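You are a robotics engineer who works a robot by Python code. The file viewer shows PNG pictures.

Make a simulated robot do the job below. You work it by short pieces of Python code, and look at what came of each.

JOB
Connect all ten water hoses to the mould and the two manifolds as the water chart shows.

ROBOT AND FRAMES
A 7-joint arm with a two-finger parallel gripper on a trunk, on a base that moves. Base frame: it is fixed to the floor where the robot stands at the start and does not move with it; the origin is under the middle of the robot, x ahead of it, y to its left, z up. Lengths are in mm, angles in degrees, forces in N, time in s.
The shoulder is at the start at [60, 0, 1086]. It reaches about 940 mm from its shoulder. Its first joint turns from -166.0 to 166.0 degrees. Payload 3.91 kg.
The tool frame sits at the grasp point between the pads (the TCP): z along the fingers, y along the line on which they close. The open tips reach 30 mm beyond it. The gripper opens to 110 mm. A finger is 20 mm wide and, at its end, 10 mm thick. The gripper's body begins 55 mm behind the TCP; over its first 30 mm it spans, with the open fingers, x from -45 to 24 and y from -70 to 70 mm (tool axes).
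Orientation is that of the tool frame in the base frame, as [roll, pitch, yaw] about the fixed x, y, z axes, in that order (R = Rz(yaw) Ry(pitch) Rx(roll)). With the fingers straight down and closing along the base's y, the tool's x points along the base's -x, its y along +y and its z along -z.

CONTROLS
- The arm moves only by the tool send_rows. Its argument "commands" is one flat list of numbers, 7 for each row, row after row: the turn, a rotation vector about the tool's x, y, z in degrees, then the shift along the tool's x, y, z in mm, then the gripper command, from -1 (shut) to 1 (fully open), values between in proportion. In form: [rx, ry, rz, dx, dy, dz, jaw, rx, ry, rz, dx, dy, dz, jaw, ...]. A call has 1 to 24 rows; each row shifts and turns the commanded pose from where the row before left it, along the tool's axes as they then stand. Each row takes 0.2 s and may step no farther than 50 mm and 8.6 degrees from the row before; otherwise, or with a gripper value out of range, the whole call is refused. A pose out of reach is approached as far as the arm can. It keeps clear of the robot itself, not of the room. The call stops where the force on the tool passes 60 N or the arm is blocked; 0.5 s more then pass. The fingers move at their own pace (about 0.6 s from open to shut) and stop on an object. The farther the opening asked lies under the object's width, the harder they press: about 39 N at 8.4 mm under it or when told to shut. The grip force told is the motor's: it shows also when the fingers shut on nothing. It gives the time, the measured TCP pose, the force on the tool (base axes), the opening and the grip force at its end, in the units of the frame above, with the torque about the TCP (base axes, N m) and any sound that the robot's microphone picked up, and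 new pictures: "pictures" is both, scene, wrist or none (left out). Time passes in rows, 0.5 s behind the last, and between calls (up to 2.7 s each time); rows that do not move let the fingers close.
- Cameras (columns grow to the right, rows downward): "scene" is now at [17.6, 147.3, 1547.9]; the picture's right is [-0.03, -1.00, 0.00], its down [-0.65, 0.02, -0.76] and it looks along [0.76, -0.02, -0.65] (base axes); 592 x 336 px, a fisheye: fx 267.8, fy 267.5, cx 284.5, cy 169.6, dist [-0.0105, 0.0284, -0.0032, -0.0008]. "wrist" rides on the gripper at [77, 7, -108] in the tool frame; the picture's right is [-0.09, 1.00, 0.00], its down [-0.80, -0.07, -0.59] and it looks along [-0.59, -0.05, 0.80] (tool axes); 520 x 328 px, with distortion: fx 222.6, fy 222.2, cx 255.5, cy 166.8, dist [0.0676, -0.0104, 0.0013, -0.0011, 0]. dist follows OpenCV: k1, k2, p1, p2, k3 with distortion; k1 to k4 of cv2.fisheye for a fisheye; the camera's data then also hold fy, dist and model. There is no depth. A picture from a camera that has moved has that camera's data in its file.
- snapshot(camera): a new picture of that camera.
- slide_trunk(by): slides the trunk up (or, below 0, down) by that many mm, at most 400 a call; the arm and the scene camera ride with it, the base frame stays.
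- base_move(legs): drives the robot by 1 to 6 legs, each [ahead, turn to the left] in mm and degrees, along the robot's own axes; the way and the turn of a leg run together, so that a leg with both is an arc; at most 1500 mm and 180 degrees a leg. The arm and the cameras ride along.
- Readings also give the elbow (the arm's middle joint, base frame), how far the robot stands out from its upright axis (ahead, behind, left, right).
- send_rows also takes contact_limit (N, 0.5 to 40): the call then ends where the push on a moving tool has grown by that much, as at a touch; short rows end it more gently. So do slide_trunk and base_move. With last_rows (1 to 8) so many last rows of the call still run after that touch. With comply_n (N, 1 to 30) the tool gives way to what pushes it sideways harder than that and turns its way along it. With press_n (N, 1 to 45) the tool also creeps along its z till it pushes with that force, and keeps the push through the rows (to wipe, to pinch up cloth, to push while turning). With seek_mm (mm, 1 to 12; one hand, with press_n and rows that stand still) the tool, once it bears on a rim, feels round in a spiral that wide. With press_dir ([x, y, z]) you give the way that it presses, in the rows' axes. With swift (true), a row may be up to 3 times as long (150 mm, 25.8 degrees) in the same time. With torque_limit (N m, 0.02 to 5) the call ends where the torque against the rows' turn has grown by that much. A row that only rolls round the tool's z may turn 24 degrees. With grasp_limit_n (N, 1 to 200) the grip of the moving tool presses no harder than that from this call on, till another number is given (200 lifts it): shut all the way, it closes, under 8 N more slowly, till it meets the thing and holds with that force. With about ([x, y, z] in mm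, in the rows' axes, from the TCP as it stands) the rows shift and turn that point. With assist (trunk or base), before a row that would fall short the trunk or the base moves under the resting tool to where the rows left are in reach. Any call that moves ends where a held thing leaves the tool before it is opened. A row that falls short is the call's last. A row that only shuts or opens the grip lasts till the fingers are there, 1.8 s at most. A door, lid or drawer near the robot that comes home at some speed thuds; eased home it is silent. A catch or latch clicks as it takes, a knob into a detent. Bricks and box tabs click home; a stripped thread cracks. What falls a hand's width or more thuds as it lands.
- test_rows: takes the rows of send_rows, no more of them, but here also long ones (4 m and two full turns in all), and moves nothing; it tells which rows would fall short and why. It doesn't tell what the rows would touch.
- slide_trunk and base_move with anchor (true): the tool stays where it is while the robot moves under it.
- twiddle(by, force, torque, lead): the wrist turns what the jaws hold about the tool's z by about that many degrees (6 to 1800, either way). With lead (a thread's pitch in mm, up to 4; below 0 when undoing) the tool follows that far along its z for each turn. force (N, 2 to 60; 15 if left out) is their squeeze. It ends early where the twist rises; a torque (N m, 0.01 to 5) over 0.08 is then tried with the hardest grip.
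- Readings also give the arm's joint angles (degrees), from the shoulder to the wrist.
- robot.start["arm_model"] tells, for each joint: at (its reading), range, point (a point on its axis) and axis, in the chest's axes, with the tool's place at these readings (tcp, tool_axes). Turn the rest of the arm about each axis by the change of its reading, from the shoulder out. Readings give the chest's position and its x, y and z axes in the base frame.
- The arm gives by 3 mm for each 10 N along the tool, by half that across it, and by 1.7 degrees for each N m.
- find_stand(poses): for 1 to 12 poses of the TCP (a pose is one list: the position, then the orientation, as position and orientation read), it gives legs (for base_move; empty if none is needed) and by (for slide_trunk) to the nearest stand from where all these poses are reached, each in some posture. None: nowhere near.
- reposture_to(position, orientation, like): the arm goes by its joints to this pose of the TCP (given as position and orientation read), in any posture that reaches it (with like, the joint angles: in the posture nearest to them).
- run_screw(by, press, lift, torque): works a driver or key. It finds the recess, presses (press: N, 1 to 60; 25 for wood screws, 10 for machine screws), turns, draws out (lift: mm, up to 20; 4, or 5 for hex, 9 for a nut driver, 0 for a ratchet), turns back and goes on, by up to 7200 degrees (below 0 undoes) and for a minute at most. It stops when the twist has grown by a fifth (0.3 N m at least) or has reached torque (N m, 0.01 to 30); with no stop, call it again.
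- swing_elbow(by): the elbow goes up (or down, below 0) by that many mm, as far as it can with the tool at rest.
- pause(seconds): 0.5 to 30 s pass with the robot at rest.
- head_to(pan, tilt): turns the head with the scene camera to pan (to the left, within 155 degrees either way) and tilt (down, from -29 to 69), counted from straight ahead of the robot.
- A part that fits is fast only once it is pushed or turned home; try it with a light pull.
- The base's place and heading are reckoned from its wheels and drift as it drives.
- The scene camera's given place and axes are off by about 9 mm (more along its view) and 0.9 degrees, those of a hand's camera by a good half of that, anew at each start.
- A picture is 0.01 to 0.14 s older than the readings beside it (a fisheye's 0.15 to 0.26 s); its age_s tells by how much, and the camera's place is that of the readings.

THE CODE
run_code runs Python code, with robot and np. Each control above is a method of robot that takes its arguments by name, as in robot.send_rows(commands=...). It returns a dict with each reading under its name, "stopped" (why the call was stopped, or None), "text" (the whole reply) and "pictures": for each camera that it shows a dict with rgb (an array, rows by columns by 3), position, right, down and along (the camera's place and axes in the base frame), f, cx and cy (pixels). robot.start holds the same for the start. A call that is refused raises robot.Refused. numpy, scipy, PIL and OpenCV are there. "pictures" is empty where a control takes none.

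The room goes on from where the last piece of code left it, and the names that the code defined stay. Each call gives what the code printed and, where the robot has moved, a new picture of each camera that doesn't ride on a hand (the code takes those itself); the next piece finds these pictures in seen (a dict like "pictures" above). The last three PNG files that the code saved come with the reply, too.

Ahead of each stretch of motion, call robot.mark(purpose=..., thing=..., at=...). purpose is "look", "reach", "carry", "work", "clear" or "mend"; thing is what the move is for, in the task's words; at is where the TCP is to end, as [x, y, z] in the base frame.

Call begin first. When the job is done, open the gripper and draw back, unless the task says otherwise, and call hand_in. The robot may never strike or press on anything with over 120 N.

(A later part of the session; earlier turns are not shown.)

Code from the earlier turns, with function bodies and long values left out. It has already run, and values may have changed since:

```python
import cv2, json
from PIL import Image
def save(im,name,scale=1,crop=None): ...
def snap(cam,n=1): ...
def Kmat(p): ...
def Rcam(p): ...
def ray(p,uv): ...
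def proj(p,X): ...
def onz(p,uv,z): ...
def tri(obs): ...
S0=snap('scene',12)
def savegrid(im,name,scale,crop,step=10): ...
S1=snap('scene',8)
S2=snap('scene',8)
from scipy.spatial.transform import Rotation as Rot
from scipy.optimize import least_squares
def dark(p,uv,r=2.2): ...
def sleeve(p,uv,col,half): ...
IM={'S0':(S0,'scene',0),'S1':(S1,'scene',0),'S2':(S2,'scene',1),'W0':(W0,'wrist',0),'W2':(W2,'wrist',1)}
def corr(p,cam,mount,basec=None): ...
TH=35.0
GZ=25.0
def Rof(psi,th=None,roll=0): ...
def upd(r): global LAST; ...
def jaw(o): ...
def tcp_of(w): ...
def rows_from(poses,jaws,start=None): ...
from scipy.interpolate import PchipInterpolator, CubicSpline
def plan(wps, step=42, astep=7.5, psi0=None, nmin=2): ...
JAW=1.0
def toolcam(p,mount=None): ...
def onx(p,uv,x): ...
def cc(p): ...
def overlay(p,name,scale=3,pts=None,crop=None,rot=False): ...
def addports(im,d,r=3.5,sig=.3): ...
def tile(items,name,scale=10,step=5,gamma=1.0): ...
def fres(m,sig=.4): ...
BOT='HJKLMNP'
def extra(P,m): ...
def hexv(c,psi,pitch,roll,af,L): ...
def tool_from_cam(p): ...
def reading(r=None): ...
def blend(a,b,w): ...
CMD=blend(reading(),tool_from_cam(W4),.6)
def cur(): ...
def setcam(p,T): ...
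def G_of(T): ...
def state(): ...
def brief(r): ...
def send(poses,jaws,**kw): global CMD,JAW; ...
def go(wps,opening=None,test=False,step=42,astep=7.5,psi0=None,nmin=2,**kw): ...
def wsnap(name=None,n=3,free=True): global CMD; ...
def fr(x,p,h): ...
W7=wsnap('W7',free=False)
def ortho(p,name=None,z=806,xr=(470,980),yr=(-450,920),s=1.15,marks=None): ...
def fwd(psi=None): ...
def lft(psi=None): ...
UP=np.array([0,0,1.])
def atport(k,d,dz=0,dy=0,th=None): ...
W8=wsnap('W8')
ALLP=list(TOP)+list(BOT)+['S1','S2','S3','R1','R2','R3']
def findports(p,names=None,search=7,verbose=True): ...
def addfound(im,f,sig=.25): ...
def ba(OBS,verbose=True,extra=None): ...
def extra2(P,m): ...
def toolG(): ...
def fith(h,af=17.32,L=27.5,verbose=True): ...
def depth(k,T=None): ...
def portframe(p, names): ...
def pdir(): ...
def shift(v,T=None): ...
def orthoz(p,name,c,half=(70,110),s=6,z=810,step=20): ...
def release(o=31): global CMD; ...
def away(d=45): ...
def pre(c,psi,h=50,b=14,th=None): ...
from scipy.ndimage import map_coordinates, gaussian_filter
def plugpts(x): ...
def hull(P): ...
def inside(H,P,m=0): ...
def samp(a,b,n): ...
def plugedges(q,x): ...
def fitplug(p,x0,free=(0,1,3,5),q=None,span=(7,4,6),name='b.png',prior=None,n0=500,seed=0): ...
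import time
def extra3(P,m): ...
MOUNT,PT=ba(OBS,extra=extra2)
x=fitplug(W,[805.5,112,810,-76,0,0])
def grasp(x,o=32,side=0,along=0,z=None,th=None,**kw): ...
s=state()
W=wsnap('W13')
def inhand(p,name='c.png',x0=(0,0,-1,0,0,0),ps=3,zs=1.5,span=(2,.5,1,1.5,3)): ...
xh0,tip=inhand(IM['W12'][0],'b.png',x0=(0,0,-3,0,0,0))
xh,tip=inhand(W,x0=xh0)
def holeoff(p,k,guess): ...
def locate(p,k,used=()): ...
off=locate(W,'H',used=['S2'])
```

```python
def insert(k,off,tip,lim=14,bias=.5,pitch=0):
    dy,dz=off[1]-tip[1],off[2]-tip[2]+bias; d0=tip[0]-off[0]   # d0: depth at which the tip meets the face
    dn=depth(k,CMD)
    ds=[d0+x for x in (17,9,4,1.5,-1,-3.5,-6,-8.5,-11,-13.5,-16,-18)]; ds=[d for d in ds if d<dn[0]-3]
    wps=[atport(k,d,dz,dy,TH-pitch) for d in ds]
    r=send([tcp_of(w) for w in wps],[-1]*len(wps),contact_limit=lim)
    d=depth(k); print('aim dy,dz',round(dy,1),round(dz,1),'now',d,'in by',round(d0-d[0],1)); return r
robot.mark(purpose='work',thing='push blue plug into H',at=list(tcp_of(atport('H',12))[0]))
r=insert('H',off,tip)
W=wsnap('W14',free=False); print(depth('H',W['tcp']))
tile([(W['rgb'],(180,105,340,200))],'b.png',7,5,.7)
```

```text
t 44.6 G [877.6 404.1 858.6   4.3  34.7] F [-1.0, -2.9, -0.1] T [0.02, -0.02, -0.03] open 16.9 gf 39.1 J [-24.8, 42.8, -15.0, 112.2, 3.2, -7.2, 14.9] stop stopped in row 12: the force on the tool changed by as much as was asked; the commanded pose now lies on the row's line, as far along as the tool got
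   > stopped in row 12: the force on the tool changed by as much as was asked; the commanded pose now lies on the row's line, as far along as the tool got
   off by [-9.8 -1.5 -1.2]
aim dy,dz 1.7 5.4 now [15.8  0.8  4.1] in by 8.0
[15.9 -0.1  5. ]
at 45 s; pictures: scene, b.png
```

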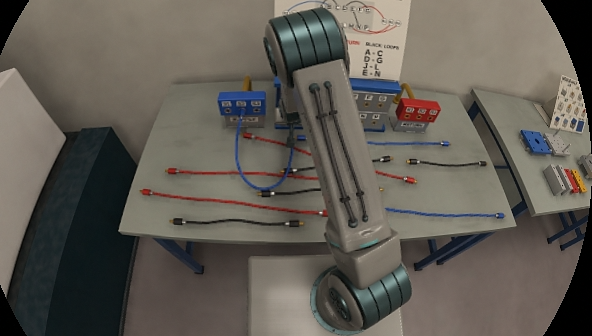

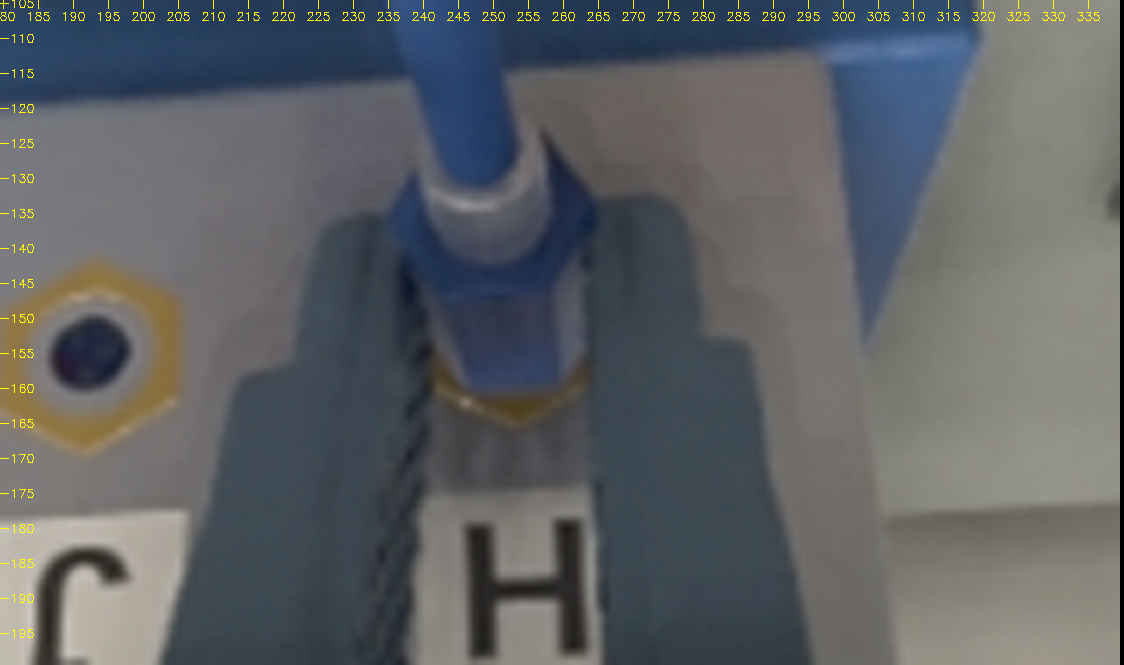

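```python
r=send([shift(fwd()*d-lft()*.5) for d in (3,5.5,8,10,12)],[-1]*5,contact_limit=27)
print(depth('H'))
W=wsnap('W15',free=False); print(depth('H',W['tcp']))
tile([(W['rgb'],(180,105,340,200))],'b.png',7,5,.7)
```

```text
t 45.9 G [880.3 405.  858.9   4.8  34.1] F [-18.8, -2.4, 2.9] T [-0.1, 0.24, -0.08] open 16.9 gf 38.8 J [-23.1, 43.1, -13.6, 111.0, 2.4, -6.0, 14.7] stop None
   > heard: snap
   off by [-9.1  0.2  0.4]
[13.1  1.4  4.4]
[12.1  0.6  4.6]
at 46 s; pictures: scene, b.png
```

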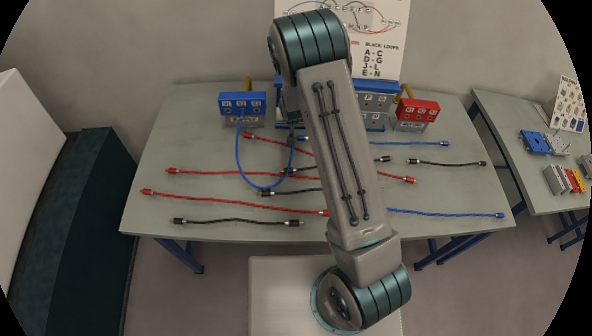

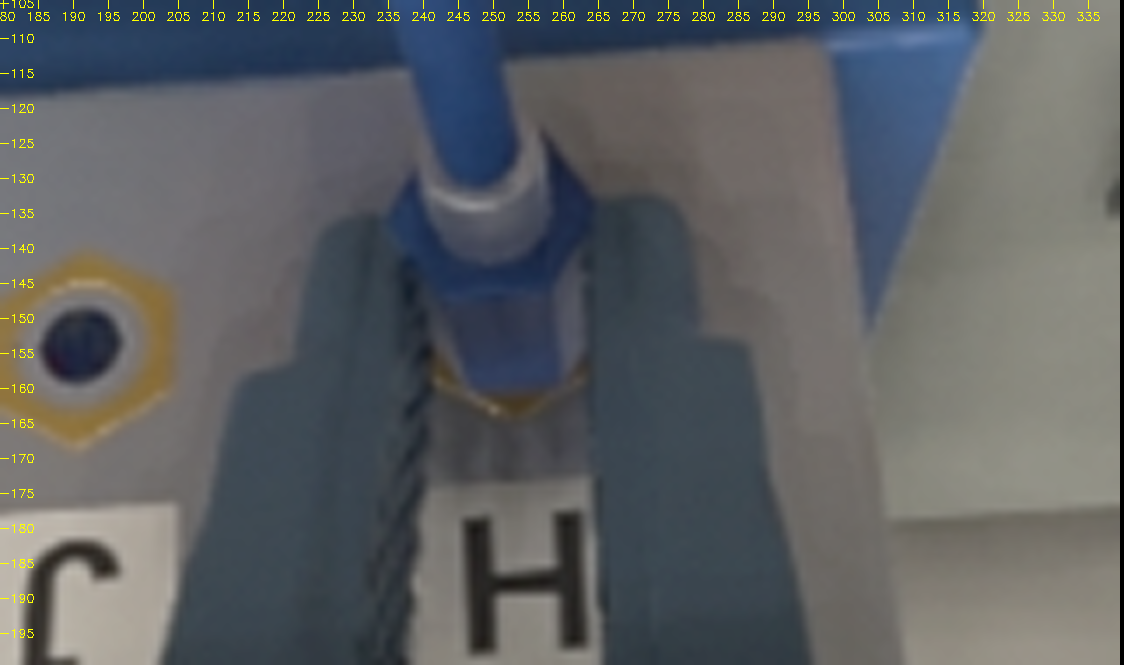

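```python
CMD=(reading()[0]+np.array([9.1,-.2,-.4]),Rof(4.3,34.7))
def send(poses,jaws,free=True,**kw):
    global CMD,JAW
    rows=rows_from(poses,jaws); nch=int(np.ceil(len(rows)/24)); JAW=jaws[-1]
    for ch in np.array_split(np.arange(len(rows)),nch):
        r=upd(robot.send_rows(commands=[float(x) for i in ch for x in rows[i]],**kw))
        if r['stopped']: break
    T=reading(r); e=np.linalg.norm(T[0]-poses[-1][0]); F=np.linalg.norm(r['contact_force'])
    if r['stopped'] or 'press_n' in kw or 'comply_n' in kw: CMD=T
    elif F>2.5 or not free: CMD=poses[-1]
    else: CMD=blend(poses[-1],T,.25 if e<5 else .8)
    brief(r)
    if e>3.5: print('   off by',T[0]-poses[-1][0])
    return r
def pull(k,extra=3.2):
    d_real=depth(k)[0]; b=d_real-depth(k,CMD)[0]
    robot.mark(purpose='work',thing='light pull on the plug in '+k,at=list(reading()[0]))
    r=send([shift(-fwd()*d) for d in (max(b,1)*.8,b+extra,b+extra,b+extra)],[-1]*4,free=False)
    print('pull: depth',round(d_real,1),'->',depth(k)); return r
r=pull('H')
S=snap('scene',4); ortho(S,'b.png');
```

```text
t 46.8 G [880.3 404.9 858.6   4.7  35. ] F [3.4, -0.6, -2.8] T [0.01, -0.01, -0.01] open 16.9 gf 38.8 J [-23.6, 42.8, -14.0, 112.1, 2.7, -7.7, 14.7] stop None
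   > mean force: [3.64, -0.51, -2.72]
pull: depth 13.1 -> [13.1  1.4  4.1]
at 47 s; pictures: scene, b.png
```

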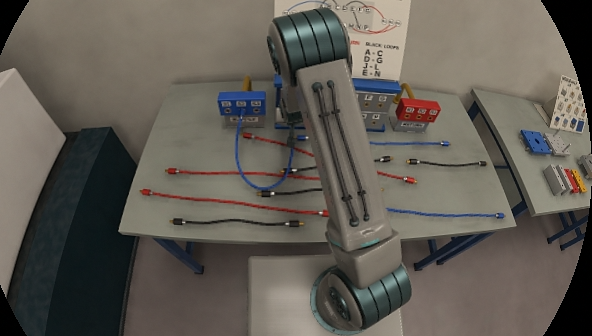

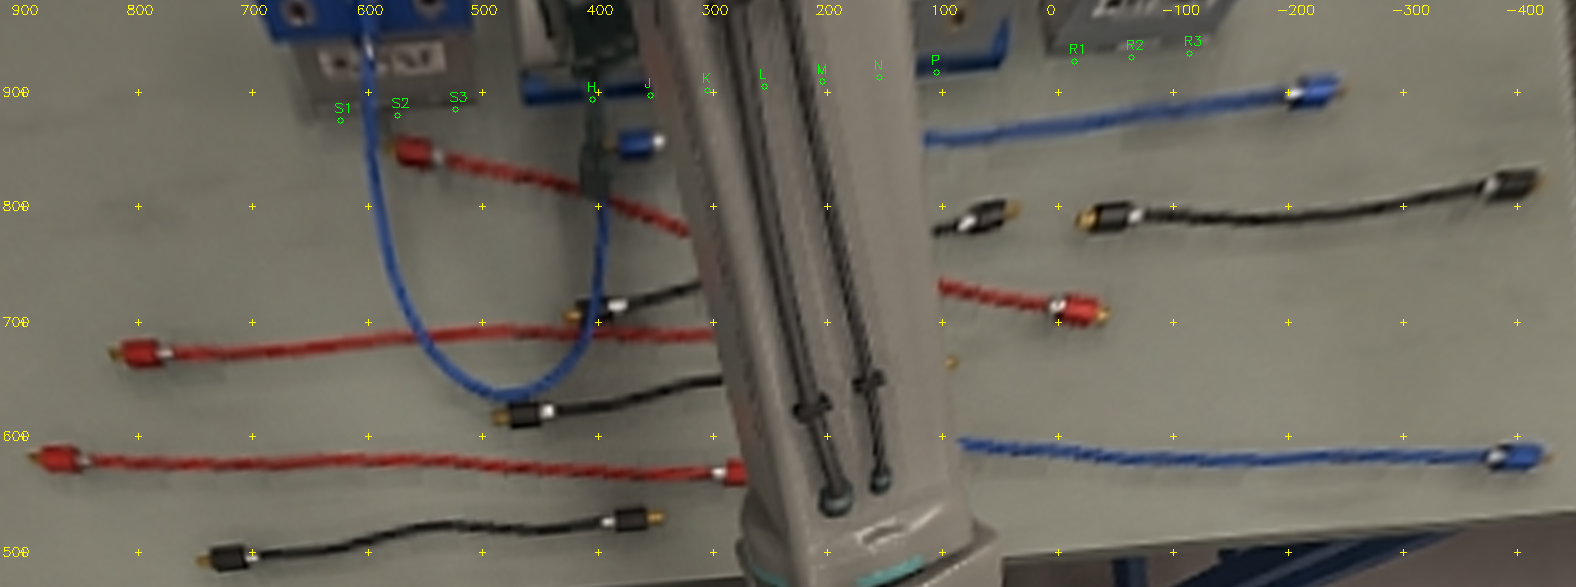

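```python
class Rod:
    # nodes from one plug's tip-side (sleeve front) to the other's; units mm, hose weight per mm = 1
    def __init__(s,pts,Ltot,Lg=130,Wp=250,mu=.6):
        n=int(round((Ltot-80)/24)); s.l=np.r_[40,np.full(n,(Ltot-80)/n),40]; S=np.r_[0,np.cumsum(s.l)]
        P=np.array(pts,float); d=np.r_[0,np.cumsum(np.linalg.norm(np.diff(P,axis=0),axis=1))]
        s.x=CubicSpline(d/d[-1]*Ltot,P,bc_type='natural')(S); N=len(S); s.r=np.full(N,804.); s.r[[0,1,-2,-1]]=809.5
        if s.x.shape[1]==2: s.x=np.c_[s.x,s.r]
        s.m=np.r_[0,s.l]/2+np.r_[s.l,0]/2; s.m[[0,-1]]=Wp*.6; s.m[[1,-2]]=Wp*.4+12
        s.EI=Lg**3; s.mu=mu; s.N=s.m.copy(); s.fix={}
        D=np.zeros((N-2,N)); h=s.l[1]
        for i in range(1,N-1):
            a,b=s.l[i-1],s.l[i]; D[i-1,i-1:i+2]=np.array([1/a,-1/a-1/b,1/b])/np.sqrt(h if 1<i<N-2 else h/2)
        s.B=s.EI*D.T@D
    def clamp(s,end,G,psi):
        f=fwd(psi); i,j=(0,1) if end==0 else (len(s.x)-1,len(s.x)-2)
        s.fix[i]=np.array(G)+14*f; s.fix[j]=np.array(G)-26*f
    def step(s,it=30):
        x0=s.x.copy(); x=s.x.copy(); N=len(x)
        for i,v in s.fix.items(): x[i]=v
        fr=np.array([i not in s.fix for i in range(N)]).repeat(3); ks=3000.; kc=300.; eps=.1
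        def E(x,g=False):
            e=np.diff(x,axis=0); L=np.linalg.norm(e,axis=1); c=L-s.l; pen=np.clip(s.r-x[:,2],0,None); u=(x-x0)[:,:2]; un=np.sqrt((u**2).sum(1)+eps**2)
            y=x-x.mean(0); val=.5*ks*(c**2).sum()+.5*(y*(s.B@y)).sum()+s.m@x[:,2]+.5*kc*(pen**2).sum()+s.mu*s.N@un+.02*((x-x0)**2).sum()
            if not g: return val
            t=e/L[:,None]; G=s.B@y+.04*(x-x0); f=ks*c[:,None]*t; G[1:]+=f; G[:-1]-=f; G[:,2]+=s.m-kc*pen; G[:,:2]+=(s.mu*s.N/un)[:,None]*u
            H=np.kron(s.B,np.eye(3))+.04*np.eye(3*N)
            for i in range(N-1):
                T=np.outer(t[i],t[i]); K=ks*(T+max(c[i]/L[i],-0.0)*(np.eye(3)-T)); a,b=3*i,3*i+3
                H[a:b,a:b]+=K;H[b:b+3,b:b+3]+=K;H[a:b,b:b+3]-=K;H[b:b+3,a:b]-=K
            d=np.c_[s.mu*s.N/un,s.mu*s.N/un,kc*(x[:,2]<s.r+.02)].ravel(); H[np.diag_indices(3*N)]+=d
            return val,G.ravel(),H
        for k in range(it):
            v,G,H=E(x,True); p=np.zeros(3*N); p[fr]=-np.linalg.solve(H[np.ix_(fr,fr)],G[fr]); p=p.reshape(N,3)
            best=(v,0)
            for a in (3,1.6,1,.5,.2,.05):
                vv=E(x+a*p)
                if vv<best[0]: best=(vv,a)
            if best[1]==0: break
            x=x+best[1]*p
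            if np.abs(best[1]*p).max()<.01: break
        s.x=x; s.N=.4*s.N+.6*kc*np.clip(s.r-x[:,2],0,None)
    def tail(s,end):
        a,b=(s.x[0],s.x[1]) if end==0 else (s.x[-1],s.x[-2]); d=(a-b)/40
        return np.r_[a-14*d,np.degrees(np.arctan2(d[1],d[0])),np.degrees(np.arcsin(np.clip(d[2],-1,1)))]
    def run(s,end,wps,ds=7,log=None):
        t=s.tail(end); W=np.array([t[:4]]+[list(w[:4]) for w in wps],float); W[0,3]+=360*round((W[1,3]-W[0,3])/360)
        d=np.maximum(np.linalg.norm(np.diff(W[:,:3],axis=0),axis=1)/42,np.abs(np.diff(W[:,3]))/7.5)+1e-3; tt=np.r_[0,np.cumsum(d)]; f=PchipInterpolator(tt,W)
        for u in np.linspace(0,tt[-1],int(tt[-1]*42/ds)+2):
            w=f(u); s.clamp(end,w[:3],w[3]); s.step(14)
            if log is not None: log.append(s.x.copy())
        for i in range(4): s.step(20)
        return s
def drawrod(p,rods,name,scale=4,crop=(130,70,470,250)):
    q=cc(p); x0,y0,x1,y1=crop; im=cv2.resize(p['rgb'][y0:y1,x0:x1],None,fx=scale,fy=scale,interpolation=cv2.INTER_CUBIC).copy()
    for X,c in rods:
        U=((proj(q,X)-[x0,y0]+.5)*scale).astype(np.int32); cv2.polylines(im,[U],False,c,1,cv2.LINE_AA)
    Image.fromarray(im).save(name)
B1pts=[(770,658),(765,560),(763,480),(773,310),(795,170),(823,49)]
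print(np.linalg.norm(np.diff(B1pts,axis=0),axis=1).sum())
out=[]; t0=time.time()
for Lg,c in ((90,(255,255,0)),(130,(0,255,0)),(170,(255,0,255))):
    R=Rod(B1pts,616,Lg=Lg); R.run(0,[[775,665,850,89],[790,695,890,80],[795,635,900,35],atport('S2',58,-6),atport('S2',14)]); print(Lg,R.tail(1),time.time()-t0)
    R.run(1,[[803,120,850,-77],[790,220,900,-50],[805,350,890,-10],atport('H',55),atport('H',14)]); out.append((R.x.copy(),c))
drawrod(S,out,'a.png',8,(200,90,330,210))
```

```text
614.3617812642575
90 [808.3 122.7 809.  -84.2   0.6] 1.4981615543365479
130 [809.1 118.5 809.  -87.1   1. ] 4.027113676071167
170 [818.8 124.6 809.  -56.4   1.4] 7.419257402420044
at 47 s; pictures: a.png
```

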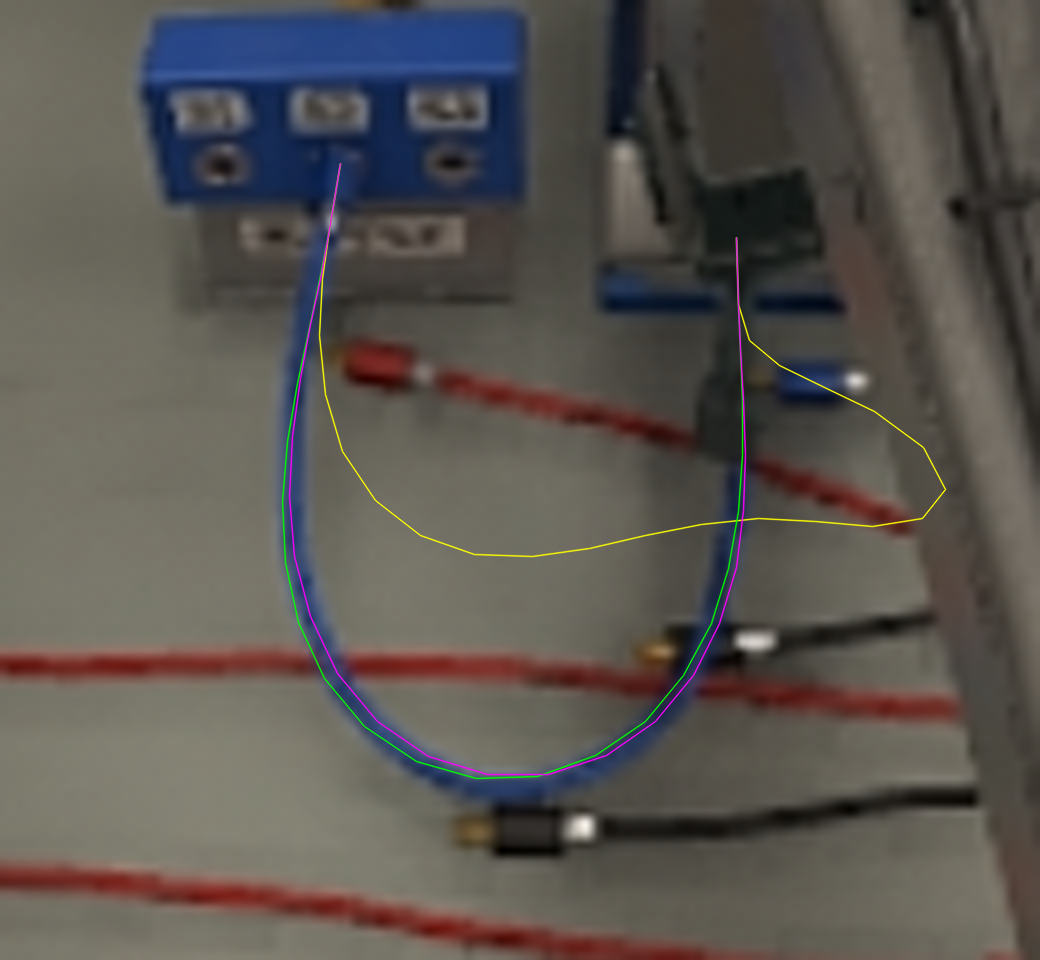

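```python
HOSE={'K3':[(705,416),(712,380),(745,270),(770,160),(793,49)],'B2':[(853,382),(856,200),(862,80),(882,-90),(903,-235)],
'R3':[(850,574),(815,410),(765,280),(735,120),(709,-28)],'K4':[(790,-31),(790,-200),(803,-310),(821,-405)],
'R2':[(672,812),(692,470),(690,320),(699,192)],'K2':[(619,480),(628,390),(652,280),(655,180),(666,105)],
'B3':[(602,209),(585,-60),(582,-200),(584,-412)],'R1':[(584,883),(580,560),(570,263)],'K1':[(496,735),(505,620),(523,530),(531,362)]}
LEN={'K':378,'B':618,'R':618}
DONE={'B1':out[1][0]}
def mk(n,Lg=140,**k): return Rod(HOSE[n],LEN[n[0]],Lg=Lg,**k)
def simplot(items,name,skip=()):
    s=.75; xr=(440,980); yr=(-480,920); ims=[]
    for R,log,end in items:
        im=np.full((int((xr[1]-xr[0])*s),int((yr[1]-yr[0])*s),3),235,np.uint8)
        px=lambda X:np.c_[(yr[1]-np.array(X)[:,1])*s,(xr[1]-np.array(X)[:,0])*s].astype(np.int32)
        col={'K':(60,60,60),'B':(60,90,220),'R':(220,60,60)}
        cv2.polylines(im,[px([(478,1000),(600,-500)])],False,(0,0,0),1)
        for k in list(BOT)+['S1','S2','S3','R1','R2','R3']: cv2.putText(im,k,tuple(px([PT[k]])[0]+[-5,0]),0,.4,(0,120,0),1)
        for y in range(-400,1000,100): cv2.putText(im,str(y),(px([(0,y)])[0][0]-10,10),0,.35,(0,0,0),1)
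        for x in range(500,1000,100): cv2.putText(im,str(x),(0,px([(x,0)])[0][1]+4),0,.35,(0,0,0),1)
        for n,P in list(HOSE.items())+list(DONE.items()):
            if n not in skip: cv2.polylines(im,[px(P)],False,col[n[0]],3,cv2.LINE_AA)
        for X in log[::10]: cv2.polylines(im,[px(X)],False,(170,200,170),1,cv2.LINE_AA)
        cv2.polylines(im,[px([X[0 if end else -1] for X in log])],False,(230,140,0),1,cv2.LINE_AA)
        cv2.polylines(im,[px(R.x)],False,(0,160,0),3,cv2.LINE_AA); ims.append(im)
    if len(ims)%2 and len(ims)>1: ims.append(ims[0]*0)
    Image.fromarray(np.vstack([np.hstack(ims[i:i+2]) for i in range(0,len(ims),2)])).save(name)
def trial(n,end,paths,name='a.png',**k):
    items=[]
    for P in paths:
        R=mk(n,**k); log=[]; R.run(end,P,log=log); items.append((R,log,end))
        T=np.array([X[0 if end else -1] for X in log]); print(R.tail(1-end),'tail zmax %.0f xmin %.0f xmax %.0f'%(T[:,2].max(),T[:,0].min(),T[:,0].max()))
    simplot(items,name,skip=(n,)); return items
fin=lambda k:[atport(k,55),atport(k,14)]
_=trial('K3',1,[
 [[800,0,870,-78],[810,100,900,-40]]+fin('L'),
 [[790,0,950,-78],[800,100,1100,-60],[820,280,1080,-30],[840,260,900,0]]+fin('L'),
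 [[800,-30,900,-78],[830,-30,1060,-40],[850,60,1130,20],[830,200,1030,50],[830,330,900,30]]+fin('J'),
 [[790,-60,900,-78],[800,-60,1030,-30],[850,100,1020,20],[830,300,910,20]]+fin('J'),
])
```

```text
[656.3 454.7 808.9 108.8   0.4] tail zmax 809 xmin 652 xmax 722
[ 554.8  190.2  808.9 -159.7    0.5] tail zmax 809 xmin 705 xmax 735
[ 704.7   95.5  808.9 -100.7   -0.1] tail zmax 835 xmin 702 xmax 736
[ 656.2  121.5  808.9 -114.8   -0.2] tail zmax 809 xmin 649 xmax 733
at 47 s; pictures: none, as the robot has not moved
```

View /workdir/runs/start0/a.png

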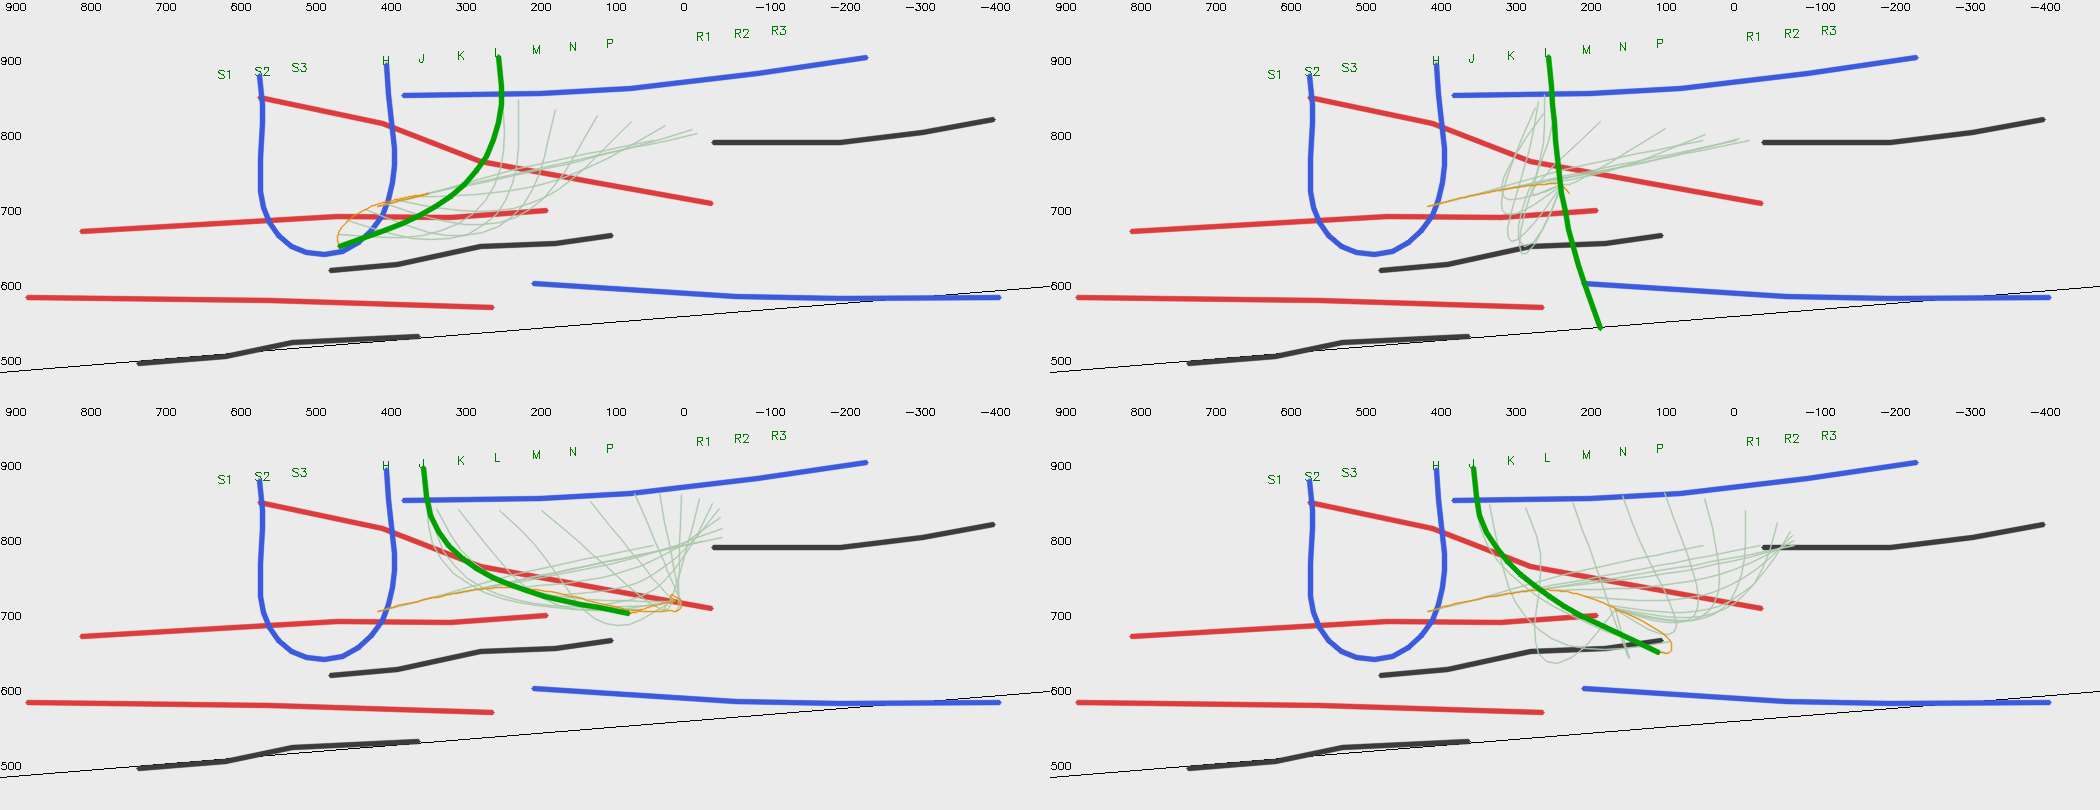

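```python
print(onz(cc(S2),[(119.5,231),(250,240),(380,240)],800),onz(cc(S),[(515,224),(470,93)],800))
P1=[[800,20,900,-78],[830,40,1060,-30],[840,110,1135,40],[815,190,1080,70],[800,330,920,60],[825,352,870,20]]+fin('J')
P2=[[800,20,900,-78],[840,40,1060,-30],[860,110,1135,30],[850,200,1060,55],[840,340,900,45]]+fin('J')
it=trial('K3',1,[P1,P2])
it+=trial('K3',1,[P1],Wp=150,Lg=150)
it+=trial('K3',1,[P1],Wp=450,Lg=140)
simplot(it,'a.png',skip=('K3',))
it=trial('B2',1,[
 [[880,-240,900,-80],[780,-230,1050,-70],[680,0,1150,-40],[720,350,1080,0],[800,520,950,10]]+fin('S3'),
 [[880,-240,900,-80],[850,-200,1200,-60],[830,-20,1350,0],[820,250,1200,50],[800,500,960,40]]+fin('S3'),
 [[880,-280,900,-80],[850,-300,1100,-50],[830,-50,1200,0],[820,250,1100,40],[800,500,960,30]]+fin('S3'),
 [[880,-240,900,-80],[800,-250,1000,-60],[760,0,1050,-20],[790,300,1000,10]]+fin('S3')],name='b.png')
```

```text
[[429.1 921.1 800. ]
 [466.1 491.1 800. ]
 [491.7 112.5 800. ]] [[ 548.6 -479.5  800. ]
 [1301.8 -536.7  800. ]]
[734.1  85.6 808.9 -92.5  -0. ] tail zmax 840 xmin 689 xmax 763
[732.   86.2 808.9 -93.1  -0. ] tail zmax 840 xmin 704 xmax 759
[ 691.7  104.5  809.1 -102.2   -0.3] tail zmax 857 xmin 656 xmax 754
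[755.9  76.6 808.6 -88.7  -0.4] tail zmax 831 xmin 705 xmax 769
[838.1 250.2 809.   -3.6   1.1] tail zmax 809 xmin 849 xmax 857
[741.7  40.8 809.  -74.8   1.1] tail zmax 810 xmin 746 xmax 855
[834.8 115.4 809.  -38.8   1.1] tail zmax 810 xmin 842 xmax 857
[873.8 234.5 809.   -2.4   1.1] tail zmax 809 xmin 852 xmax 888
at 47 s; pictures: none, as the robot has not moved
```

View /workdir/runs/start0/a.png

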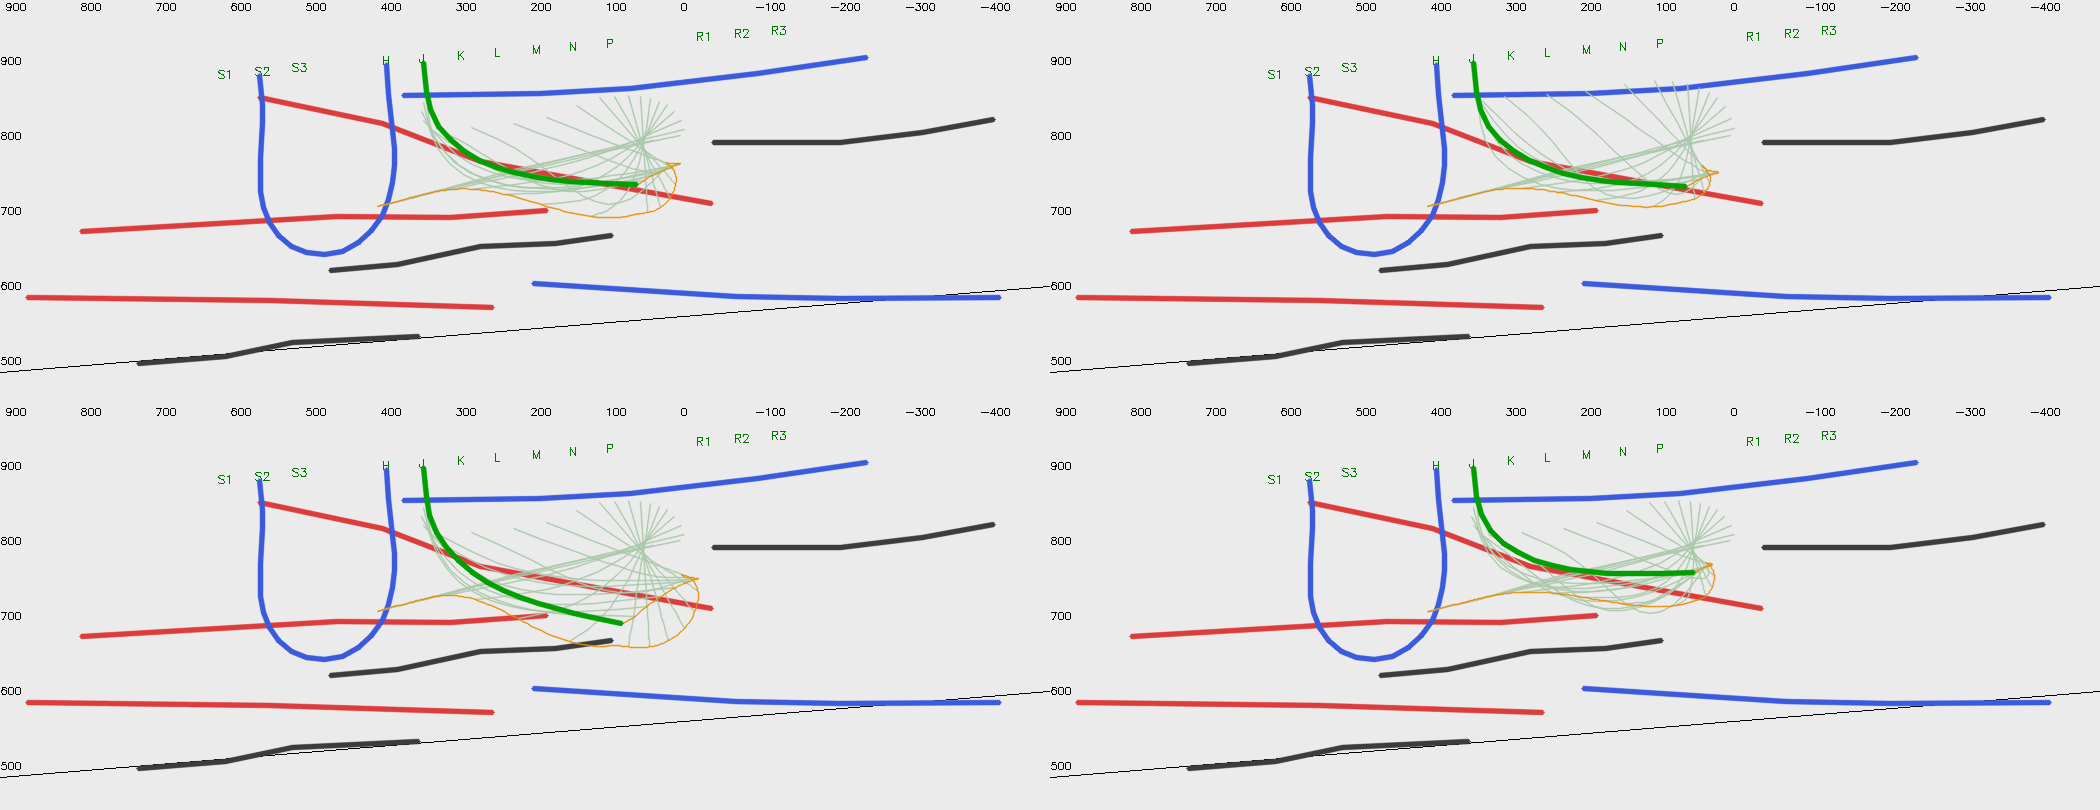

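View /workdir/runs/start0/b.png

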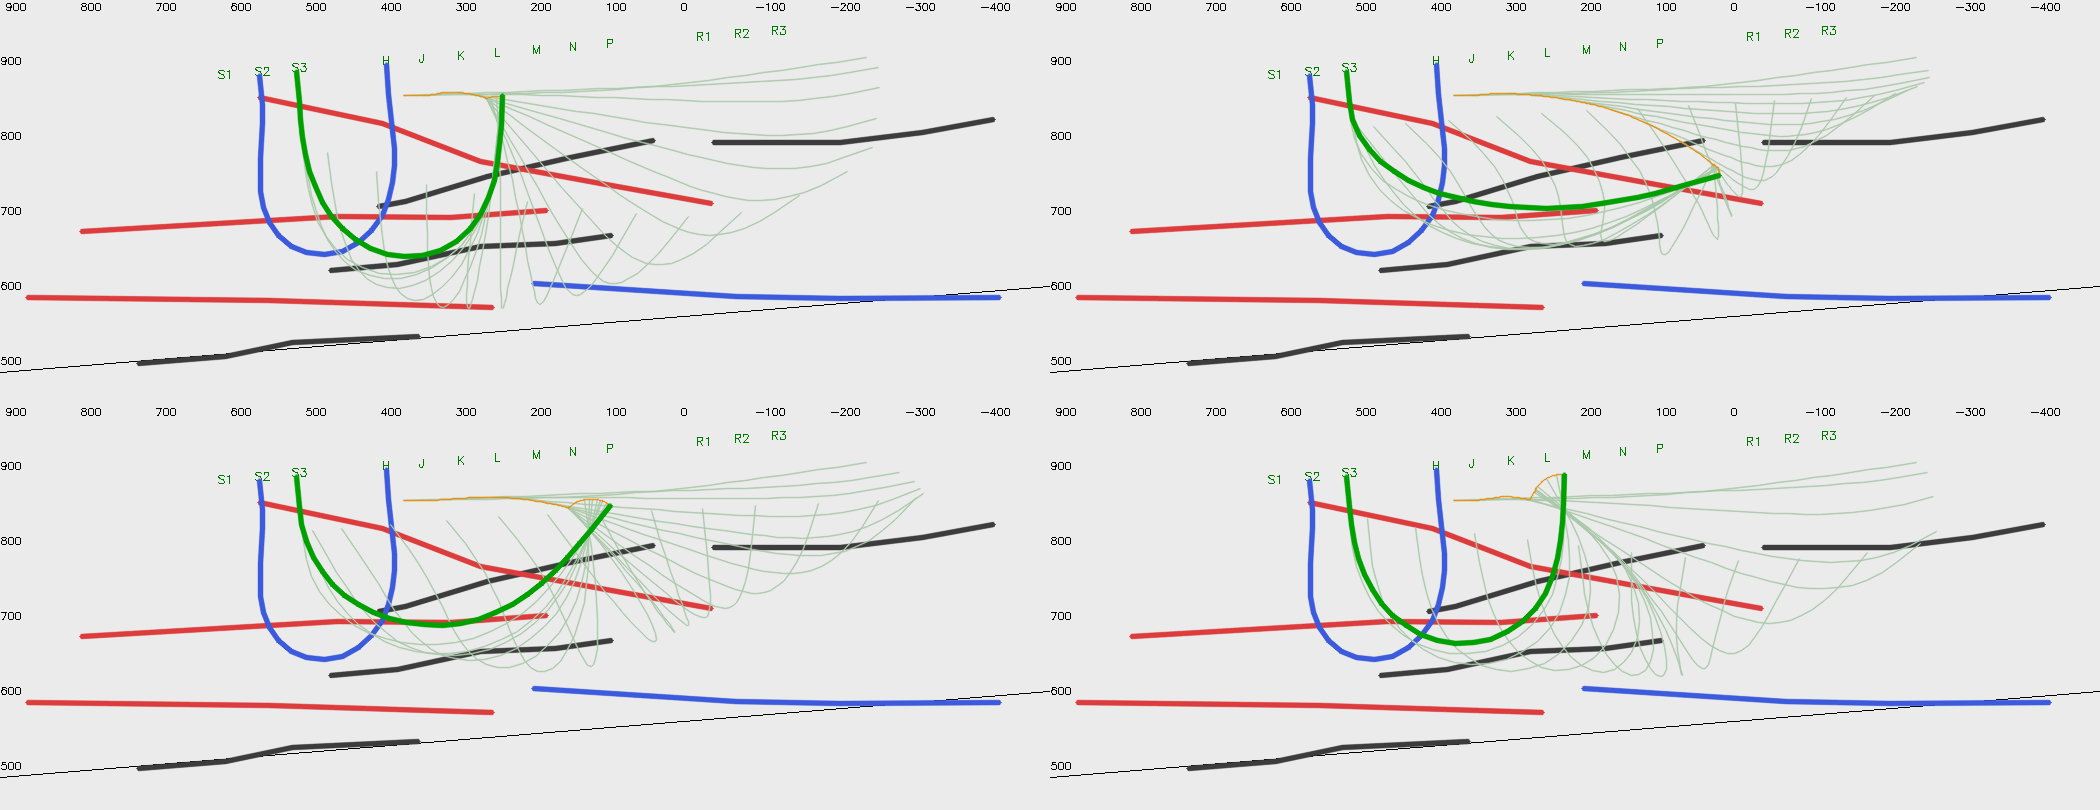

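```python
q=cc(S1); T0=(np.array([334.2,-142.8,1285.1]),Rof(0,0))
def boxlines(x0,x1,y,z0,z1):
    V=np.array([[a,b,c] for a in(x0,x1) for b in(-y,y) for c in(z0,z1)],float)
    return [(V[i],V[j]) for i in range(8) for j in range(i) if (V[i]!=V[j]).sum()==1]
im=cv2.resize((255*(S1['rgb'][0:115,395:520]/255.)**.7).astype(np.uint8),None,fx=8,fy=8,interpolation=cv2.INTER_CUBIC).copy()
for bx,c in (((-24,24,54,-55,-73),(0,255,0)),((-33,33,54,-73,-135),(255,255,0)),((-10,10,65,30,-55),(255,0,255))):
    for a,b in boxlines(*bx):
        P=T0[0]+(a+np.linspace(0,1,8)[:,None]*(b-a))@T0[1].T; U=((proj(q,P)-[395,0]+.5)*8).astype(np.int32); cv2.polylines(im,[U],False,c,1,cv2.LINE_AA)
Image.fromarray(im).save('a.png')
def onface(p,uv,k):
    q=cc(p); d=ray(q,uv); X=q['position']+d*((PT[k]-q['position'])@fwd())/(d@fwd()); return X,(X-PT[k])@lft()
for uv in [(440.5,108),(434,122),(403.5,104),(398.5,119)]: print('red',onface(S2,uv,'R3'))
for uv in [(274.5,86),(274.5,80),(400.5,92.5),(400.5,87),(277,74),(276,20)]: print('mould',onface(S2,uv,'A'))
for uv in [(177,160.5),(332,150.5),(173.5,212),(341,202)]: print('blue',onface(W8,uv,'S3'))
print('chart',tri([(cc(S2),(275.5,73.5)),(corr(S0,'scene',MOUNT,[5.9,1.9,.7]),(194,116.5))]),tri([(cc(S2),(399.5,80)),(corr(S0,'scene',MOUNT,[5.9,1.9,.7]),(297.3,109))]))
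tile([(S['rgb'],(220,0,440,140))],'b.png',6,10)
```

```text
red (array([ 935.8, -137. ,  952.7]), np.float64(-23.190257044278994))
red (array([ 936.3, -143.4,  877.5]), np.float64(-29.55583468810557))
red (array([922.8,  20.5, 953.6]), np.float64(134.91550538699482))
red (array([923.4,  14.2, 878.5]), np.float64(128.5224487680782))
mould (array([ 888.7,  462.6, 1001.4]), np.float64(58.173750168773026))
mould (array([ 888.7,  462.3, 1025.1]), np.float64(57.85100784617203))
mould (array([ 922.7,   48.2, 1001.7]), np.float64(-357.6606295248375))
mould (array([ 922.1,   55.9, 1024.8]), np.float64(-349.91938022848586))
mould (array([ 889.3,  454.6, 1048.1]), np.float64(50.082750667868595))
mould (array([ 889.2,  456.2, 1227.4]), np.float64(51.70677257251792))
blue (array([886.7, 496.6, 875.9]), np.float64(-27.828241034322453))
blue (array([874. , 651.1, 876.9]), np.float64(127.22952711308456))
blue (array([886.7, 496.8, 927.5]), np.float64(-27.574506094460716))
blue (array([874. , 651.1, 927.4]), np.float64(127.23035690536314))
chart (array([ 915.6,  461.6, 1031.9]), [array([ 0.2, -0.3]), array([-0.1,  0.2])]) (array([ 956.9,   52.4, 1027.9]), [array([-0. ,  0.1]), array([ 0. , -0.1])])
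at 47 s; pictures: a.png, b.png
```

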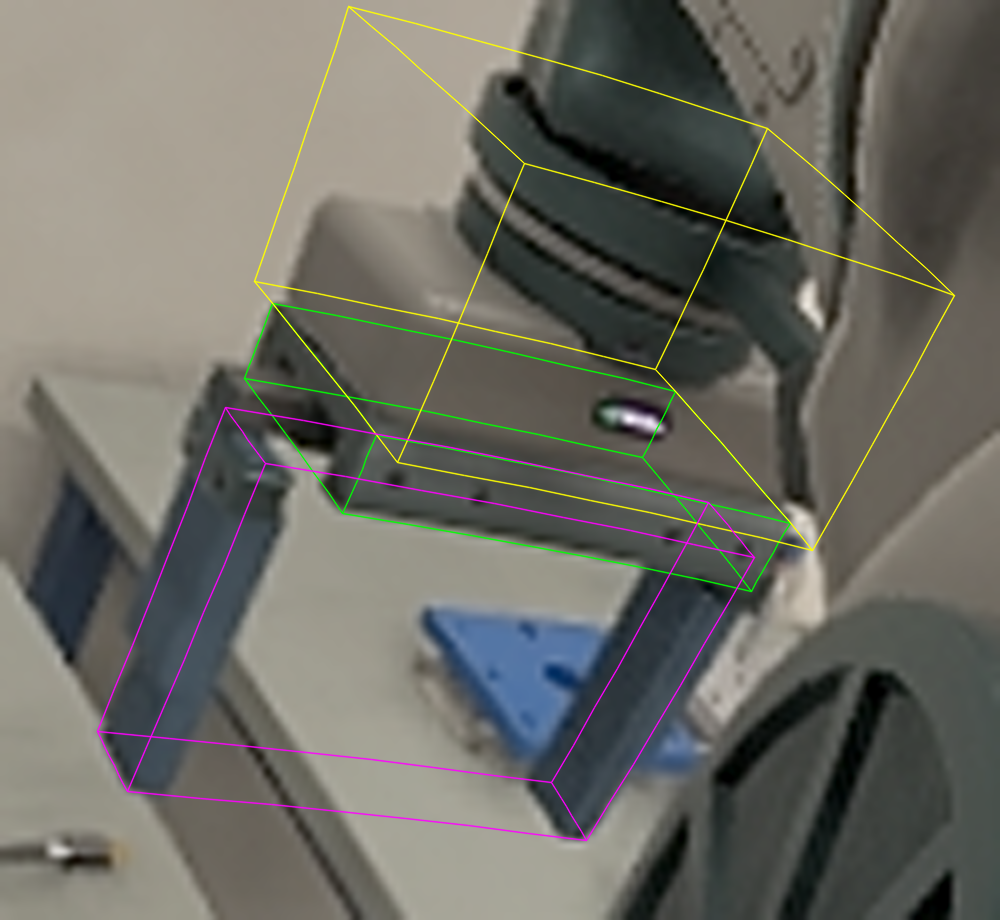

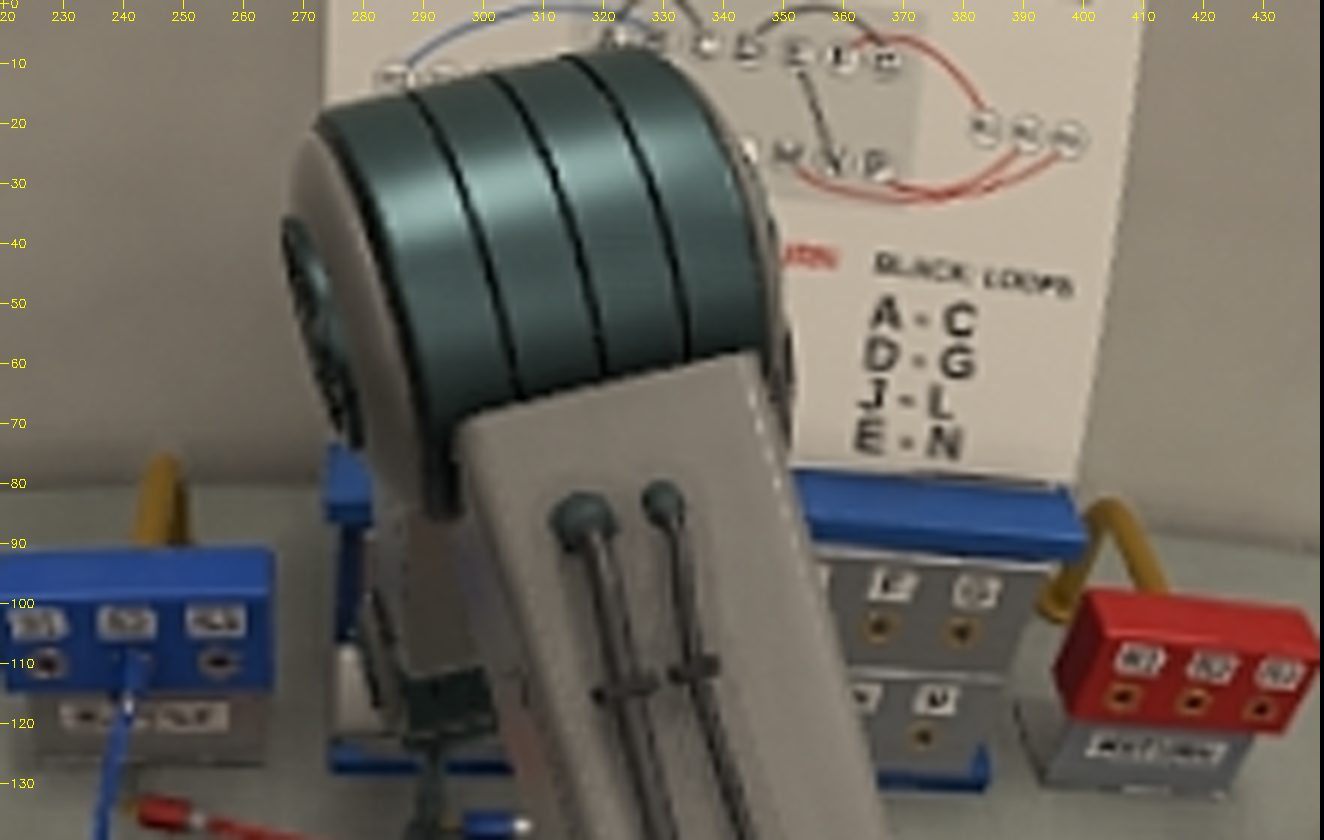

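```python
def G_of(T):
    p,R=T; y=R[:,1]; psi=np.degrees(np.arctan2(-y[0],y[1])); roll=np.degrees(np.arcsin(y[2])); f=fwd(psi); u=np.cross(f,y)
    return np.r_[p+GZ*R[:,2],psi,np.degrees(np.arctan2(R[:,2]@f,-R[:,2]@u)),roll]
def w6(w): w=list(w); return w+[TH,0][len(w)-4:] if len(w)<6 else w
def tcp_of(w):
    w=w6(w); R=Rof(w[3],w[4],w[5]); return np.array(w[:3],float)-GZ*R[:,2],R
def plan(wps,step=42,astep=7.5,psi0=None,nmin=2):
    s0=state(); s0[3]+=360*round(((wps[0][3] if psi0 is None else psi0)-s0[3])/360)
    W=np.array([s0]+[w6(w) for w in wps],float)
    d=np.maximum(np.linalg.norm(np.diff(W[:,:3],axis=0),axis=1)/step,np.linalg.norm(np.diff(W[:,3:],axis=0),axis=1)/astep)+1e-3
    t=np.r_[0,np.cumsum(d)]; f=PchipInterpolator(t,W); tt=np.linspace(0,t[-1],400); D=f(tt)
    P=np.array([tcp_of(w)[0] for w in D])
    c=np.r_[0,np.cumsum(np.maximum(np.linalg.norm(np.diff(P,axis=0),axis=1)/step,np.linalg.norm(np.diff(D[:,3:],axis=0),axis=1)/astep)+1e-9)]
    n=max(nmin,int(np.ceil(c[-1]+1.4)))
    v=np.ones(n); v[0]=.5; v[-1]=.35
    if n>3: v[-2]=.75
    u=np.cumsum(v)/v.sum()*c[-1]
    return [tcp_of(f(x)) for x in np.interp(u,c,tt)]
# hand clearance against mould, chart and manifolds
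def handpts(o=40):
    P=[]
    def box(x0,x1,y,z0,z1,n=6):
        for a in np.linspace(x0,x1,n):
            for b in np.linspace(-y,y,n):
                for c in np.linspace(z0,z1,4): P.append((a,b,c))
    box(-24,24,54,-55,-73); box(-45,31,55,-73,-103,9); box(-10,10,o/2+10,30,0,3); box(-10,10,o/2+16,0,-55,3); box(65,105,25,-95,-135,3)
    for z in np.arange(-105,-260,-20):
        for a in np.linspace(0,2*np.pi,12,endpoint=False): P.append((48*np.cos(a),48*np.sin(a),z))
    return np.array(P,float)
def clearance(poses,o=40):
    H=handpts(o); B=np.array([fwd(),lft(),UP]); out={}
    boxes={'mould':('A',(0,300),(-358,58),(800,1027)),'chart':('A',(25,150),(-358,58),(1027,1400)),'blue':('S3',(0,60),(-28,128),(800,953)),'red':('R3',(0,60),(-28,128),(875,953)),'redfoot':('R3',(5,70),(-10,112),(800,875))}
    for i,(p,R) in enumerate(poses):
        X=p+H@R.T
        for n,(k,a,b,c) in boxes.items():
            L=(X-[PT[k][0],PT[k][1],0])@B.T; lo=np.array([a[0],b[0],c[0]]); hi=np.array([a[1],b[1],c[1]])
            e=np.maximum(lo-L,L-hi); d=np.where((e<0).all(1),e.max(1),np.linalg.norm(np.clip(e,0,None),axis=1)).min()
            if n not in out or d<out[n][0]: out[n]=(round(float(d)),i)
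    return out
print(clearance([tcp_of([901,-221,812,-73,35,7])]),clearance([tcp_of([901,-221,812,-80,35,0])]))
s=state()
wps=[away(55),[815,300,965,-15,35],[820,0,950,-55,35,3],[858,-160,900,-71,35,6],[886,-208,864,-73,35,7]]
print(clearance(plan(wps))); go(wps,test=True)
```

```text
{'mould': (111, 0), 'chart': (129, 0), 'blue': (541, 0), 'red': (11, 0), 'redfoot': (19, 0)} {'mould': (84, 0), 'chart': (99, 0), 'blue': (529, 0), 'red': (-6, 0), 'redfoot': (8, 0)}
{'mould': (17, 0), 'chart': (85, 0), 'blue': (64, 0), 'red': (21, 18), 'redfoot': (55, 18)}
19 every row is in reach
at 47 s; pictures: scene
```

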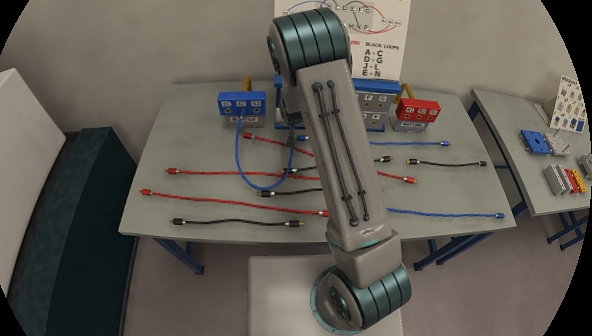

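```python
def release(o=30,back=2.5):
    global CMD
    robot.mark(purpose='clear',thing='plug in its socket',at=list(CMD[0]-45*CMD[1][:,2]))
    T=shift(fwd()*back); r=send([T],[jaw(o)]); CMD=blend(CMD,reading(),.35); return r
release(back=1.5)
robot.mark(purpose='reach',thing='second blue hose, first plug',at=list(tcp_of([901,-221,812,-73,35,7])[0]))
wps[0]=away(55)
r=go(wps,opening=36)
W=wsnap('W16'); overlay(W,'a.png',3)
x=fitplug(W,[901,-221,809,-80,0,0],span=(9,6,6))
```

```text
t 47.5 G [878.9 404.3 858.5   4.9  35.1   0.2] F [0.4, 0.9, -0.1] T [0.01, 0.01, 0.0] open 29.8 gf 0.1 J [-23.7, 42.8, -14.0, 112.1, 2.8, -7.8, 14.7] stop None
t 51.8 G [ 887.7 -208.1  864.6  -72.8   34.8    7.1] F [-0.3, 0.1, 0.1] T [-0.02, -0.04, 0.0] open 35.9 gf 0.2 J [19.0, 62.1, -34.3, 76.3, 26.2, 18.5, 29.4] stop None
plug [ 896.4 -219.   809.   -86.     0.     2.5] score 2.14 next [(np.float64(2.14), [0.0, 0.0, 0.0, 0.0, 0.0]), (np.float64(2.14), [-0.0, -0.0, 0.0, -0.0, 0.0])]
at 52 s; pictures: scene, a.png, b.png
```

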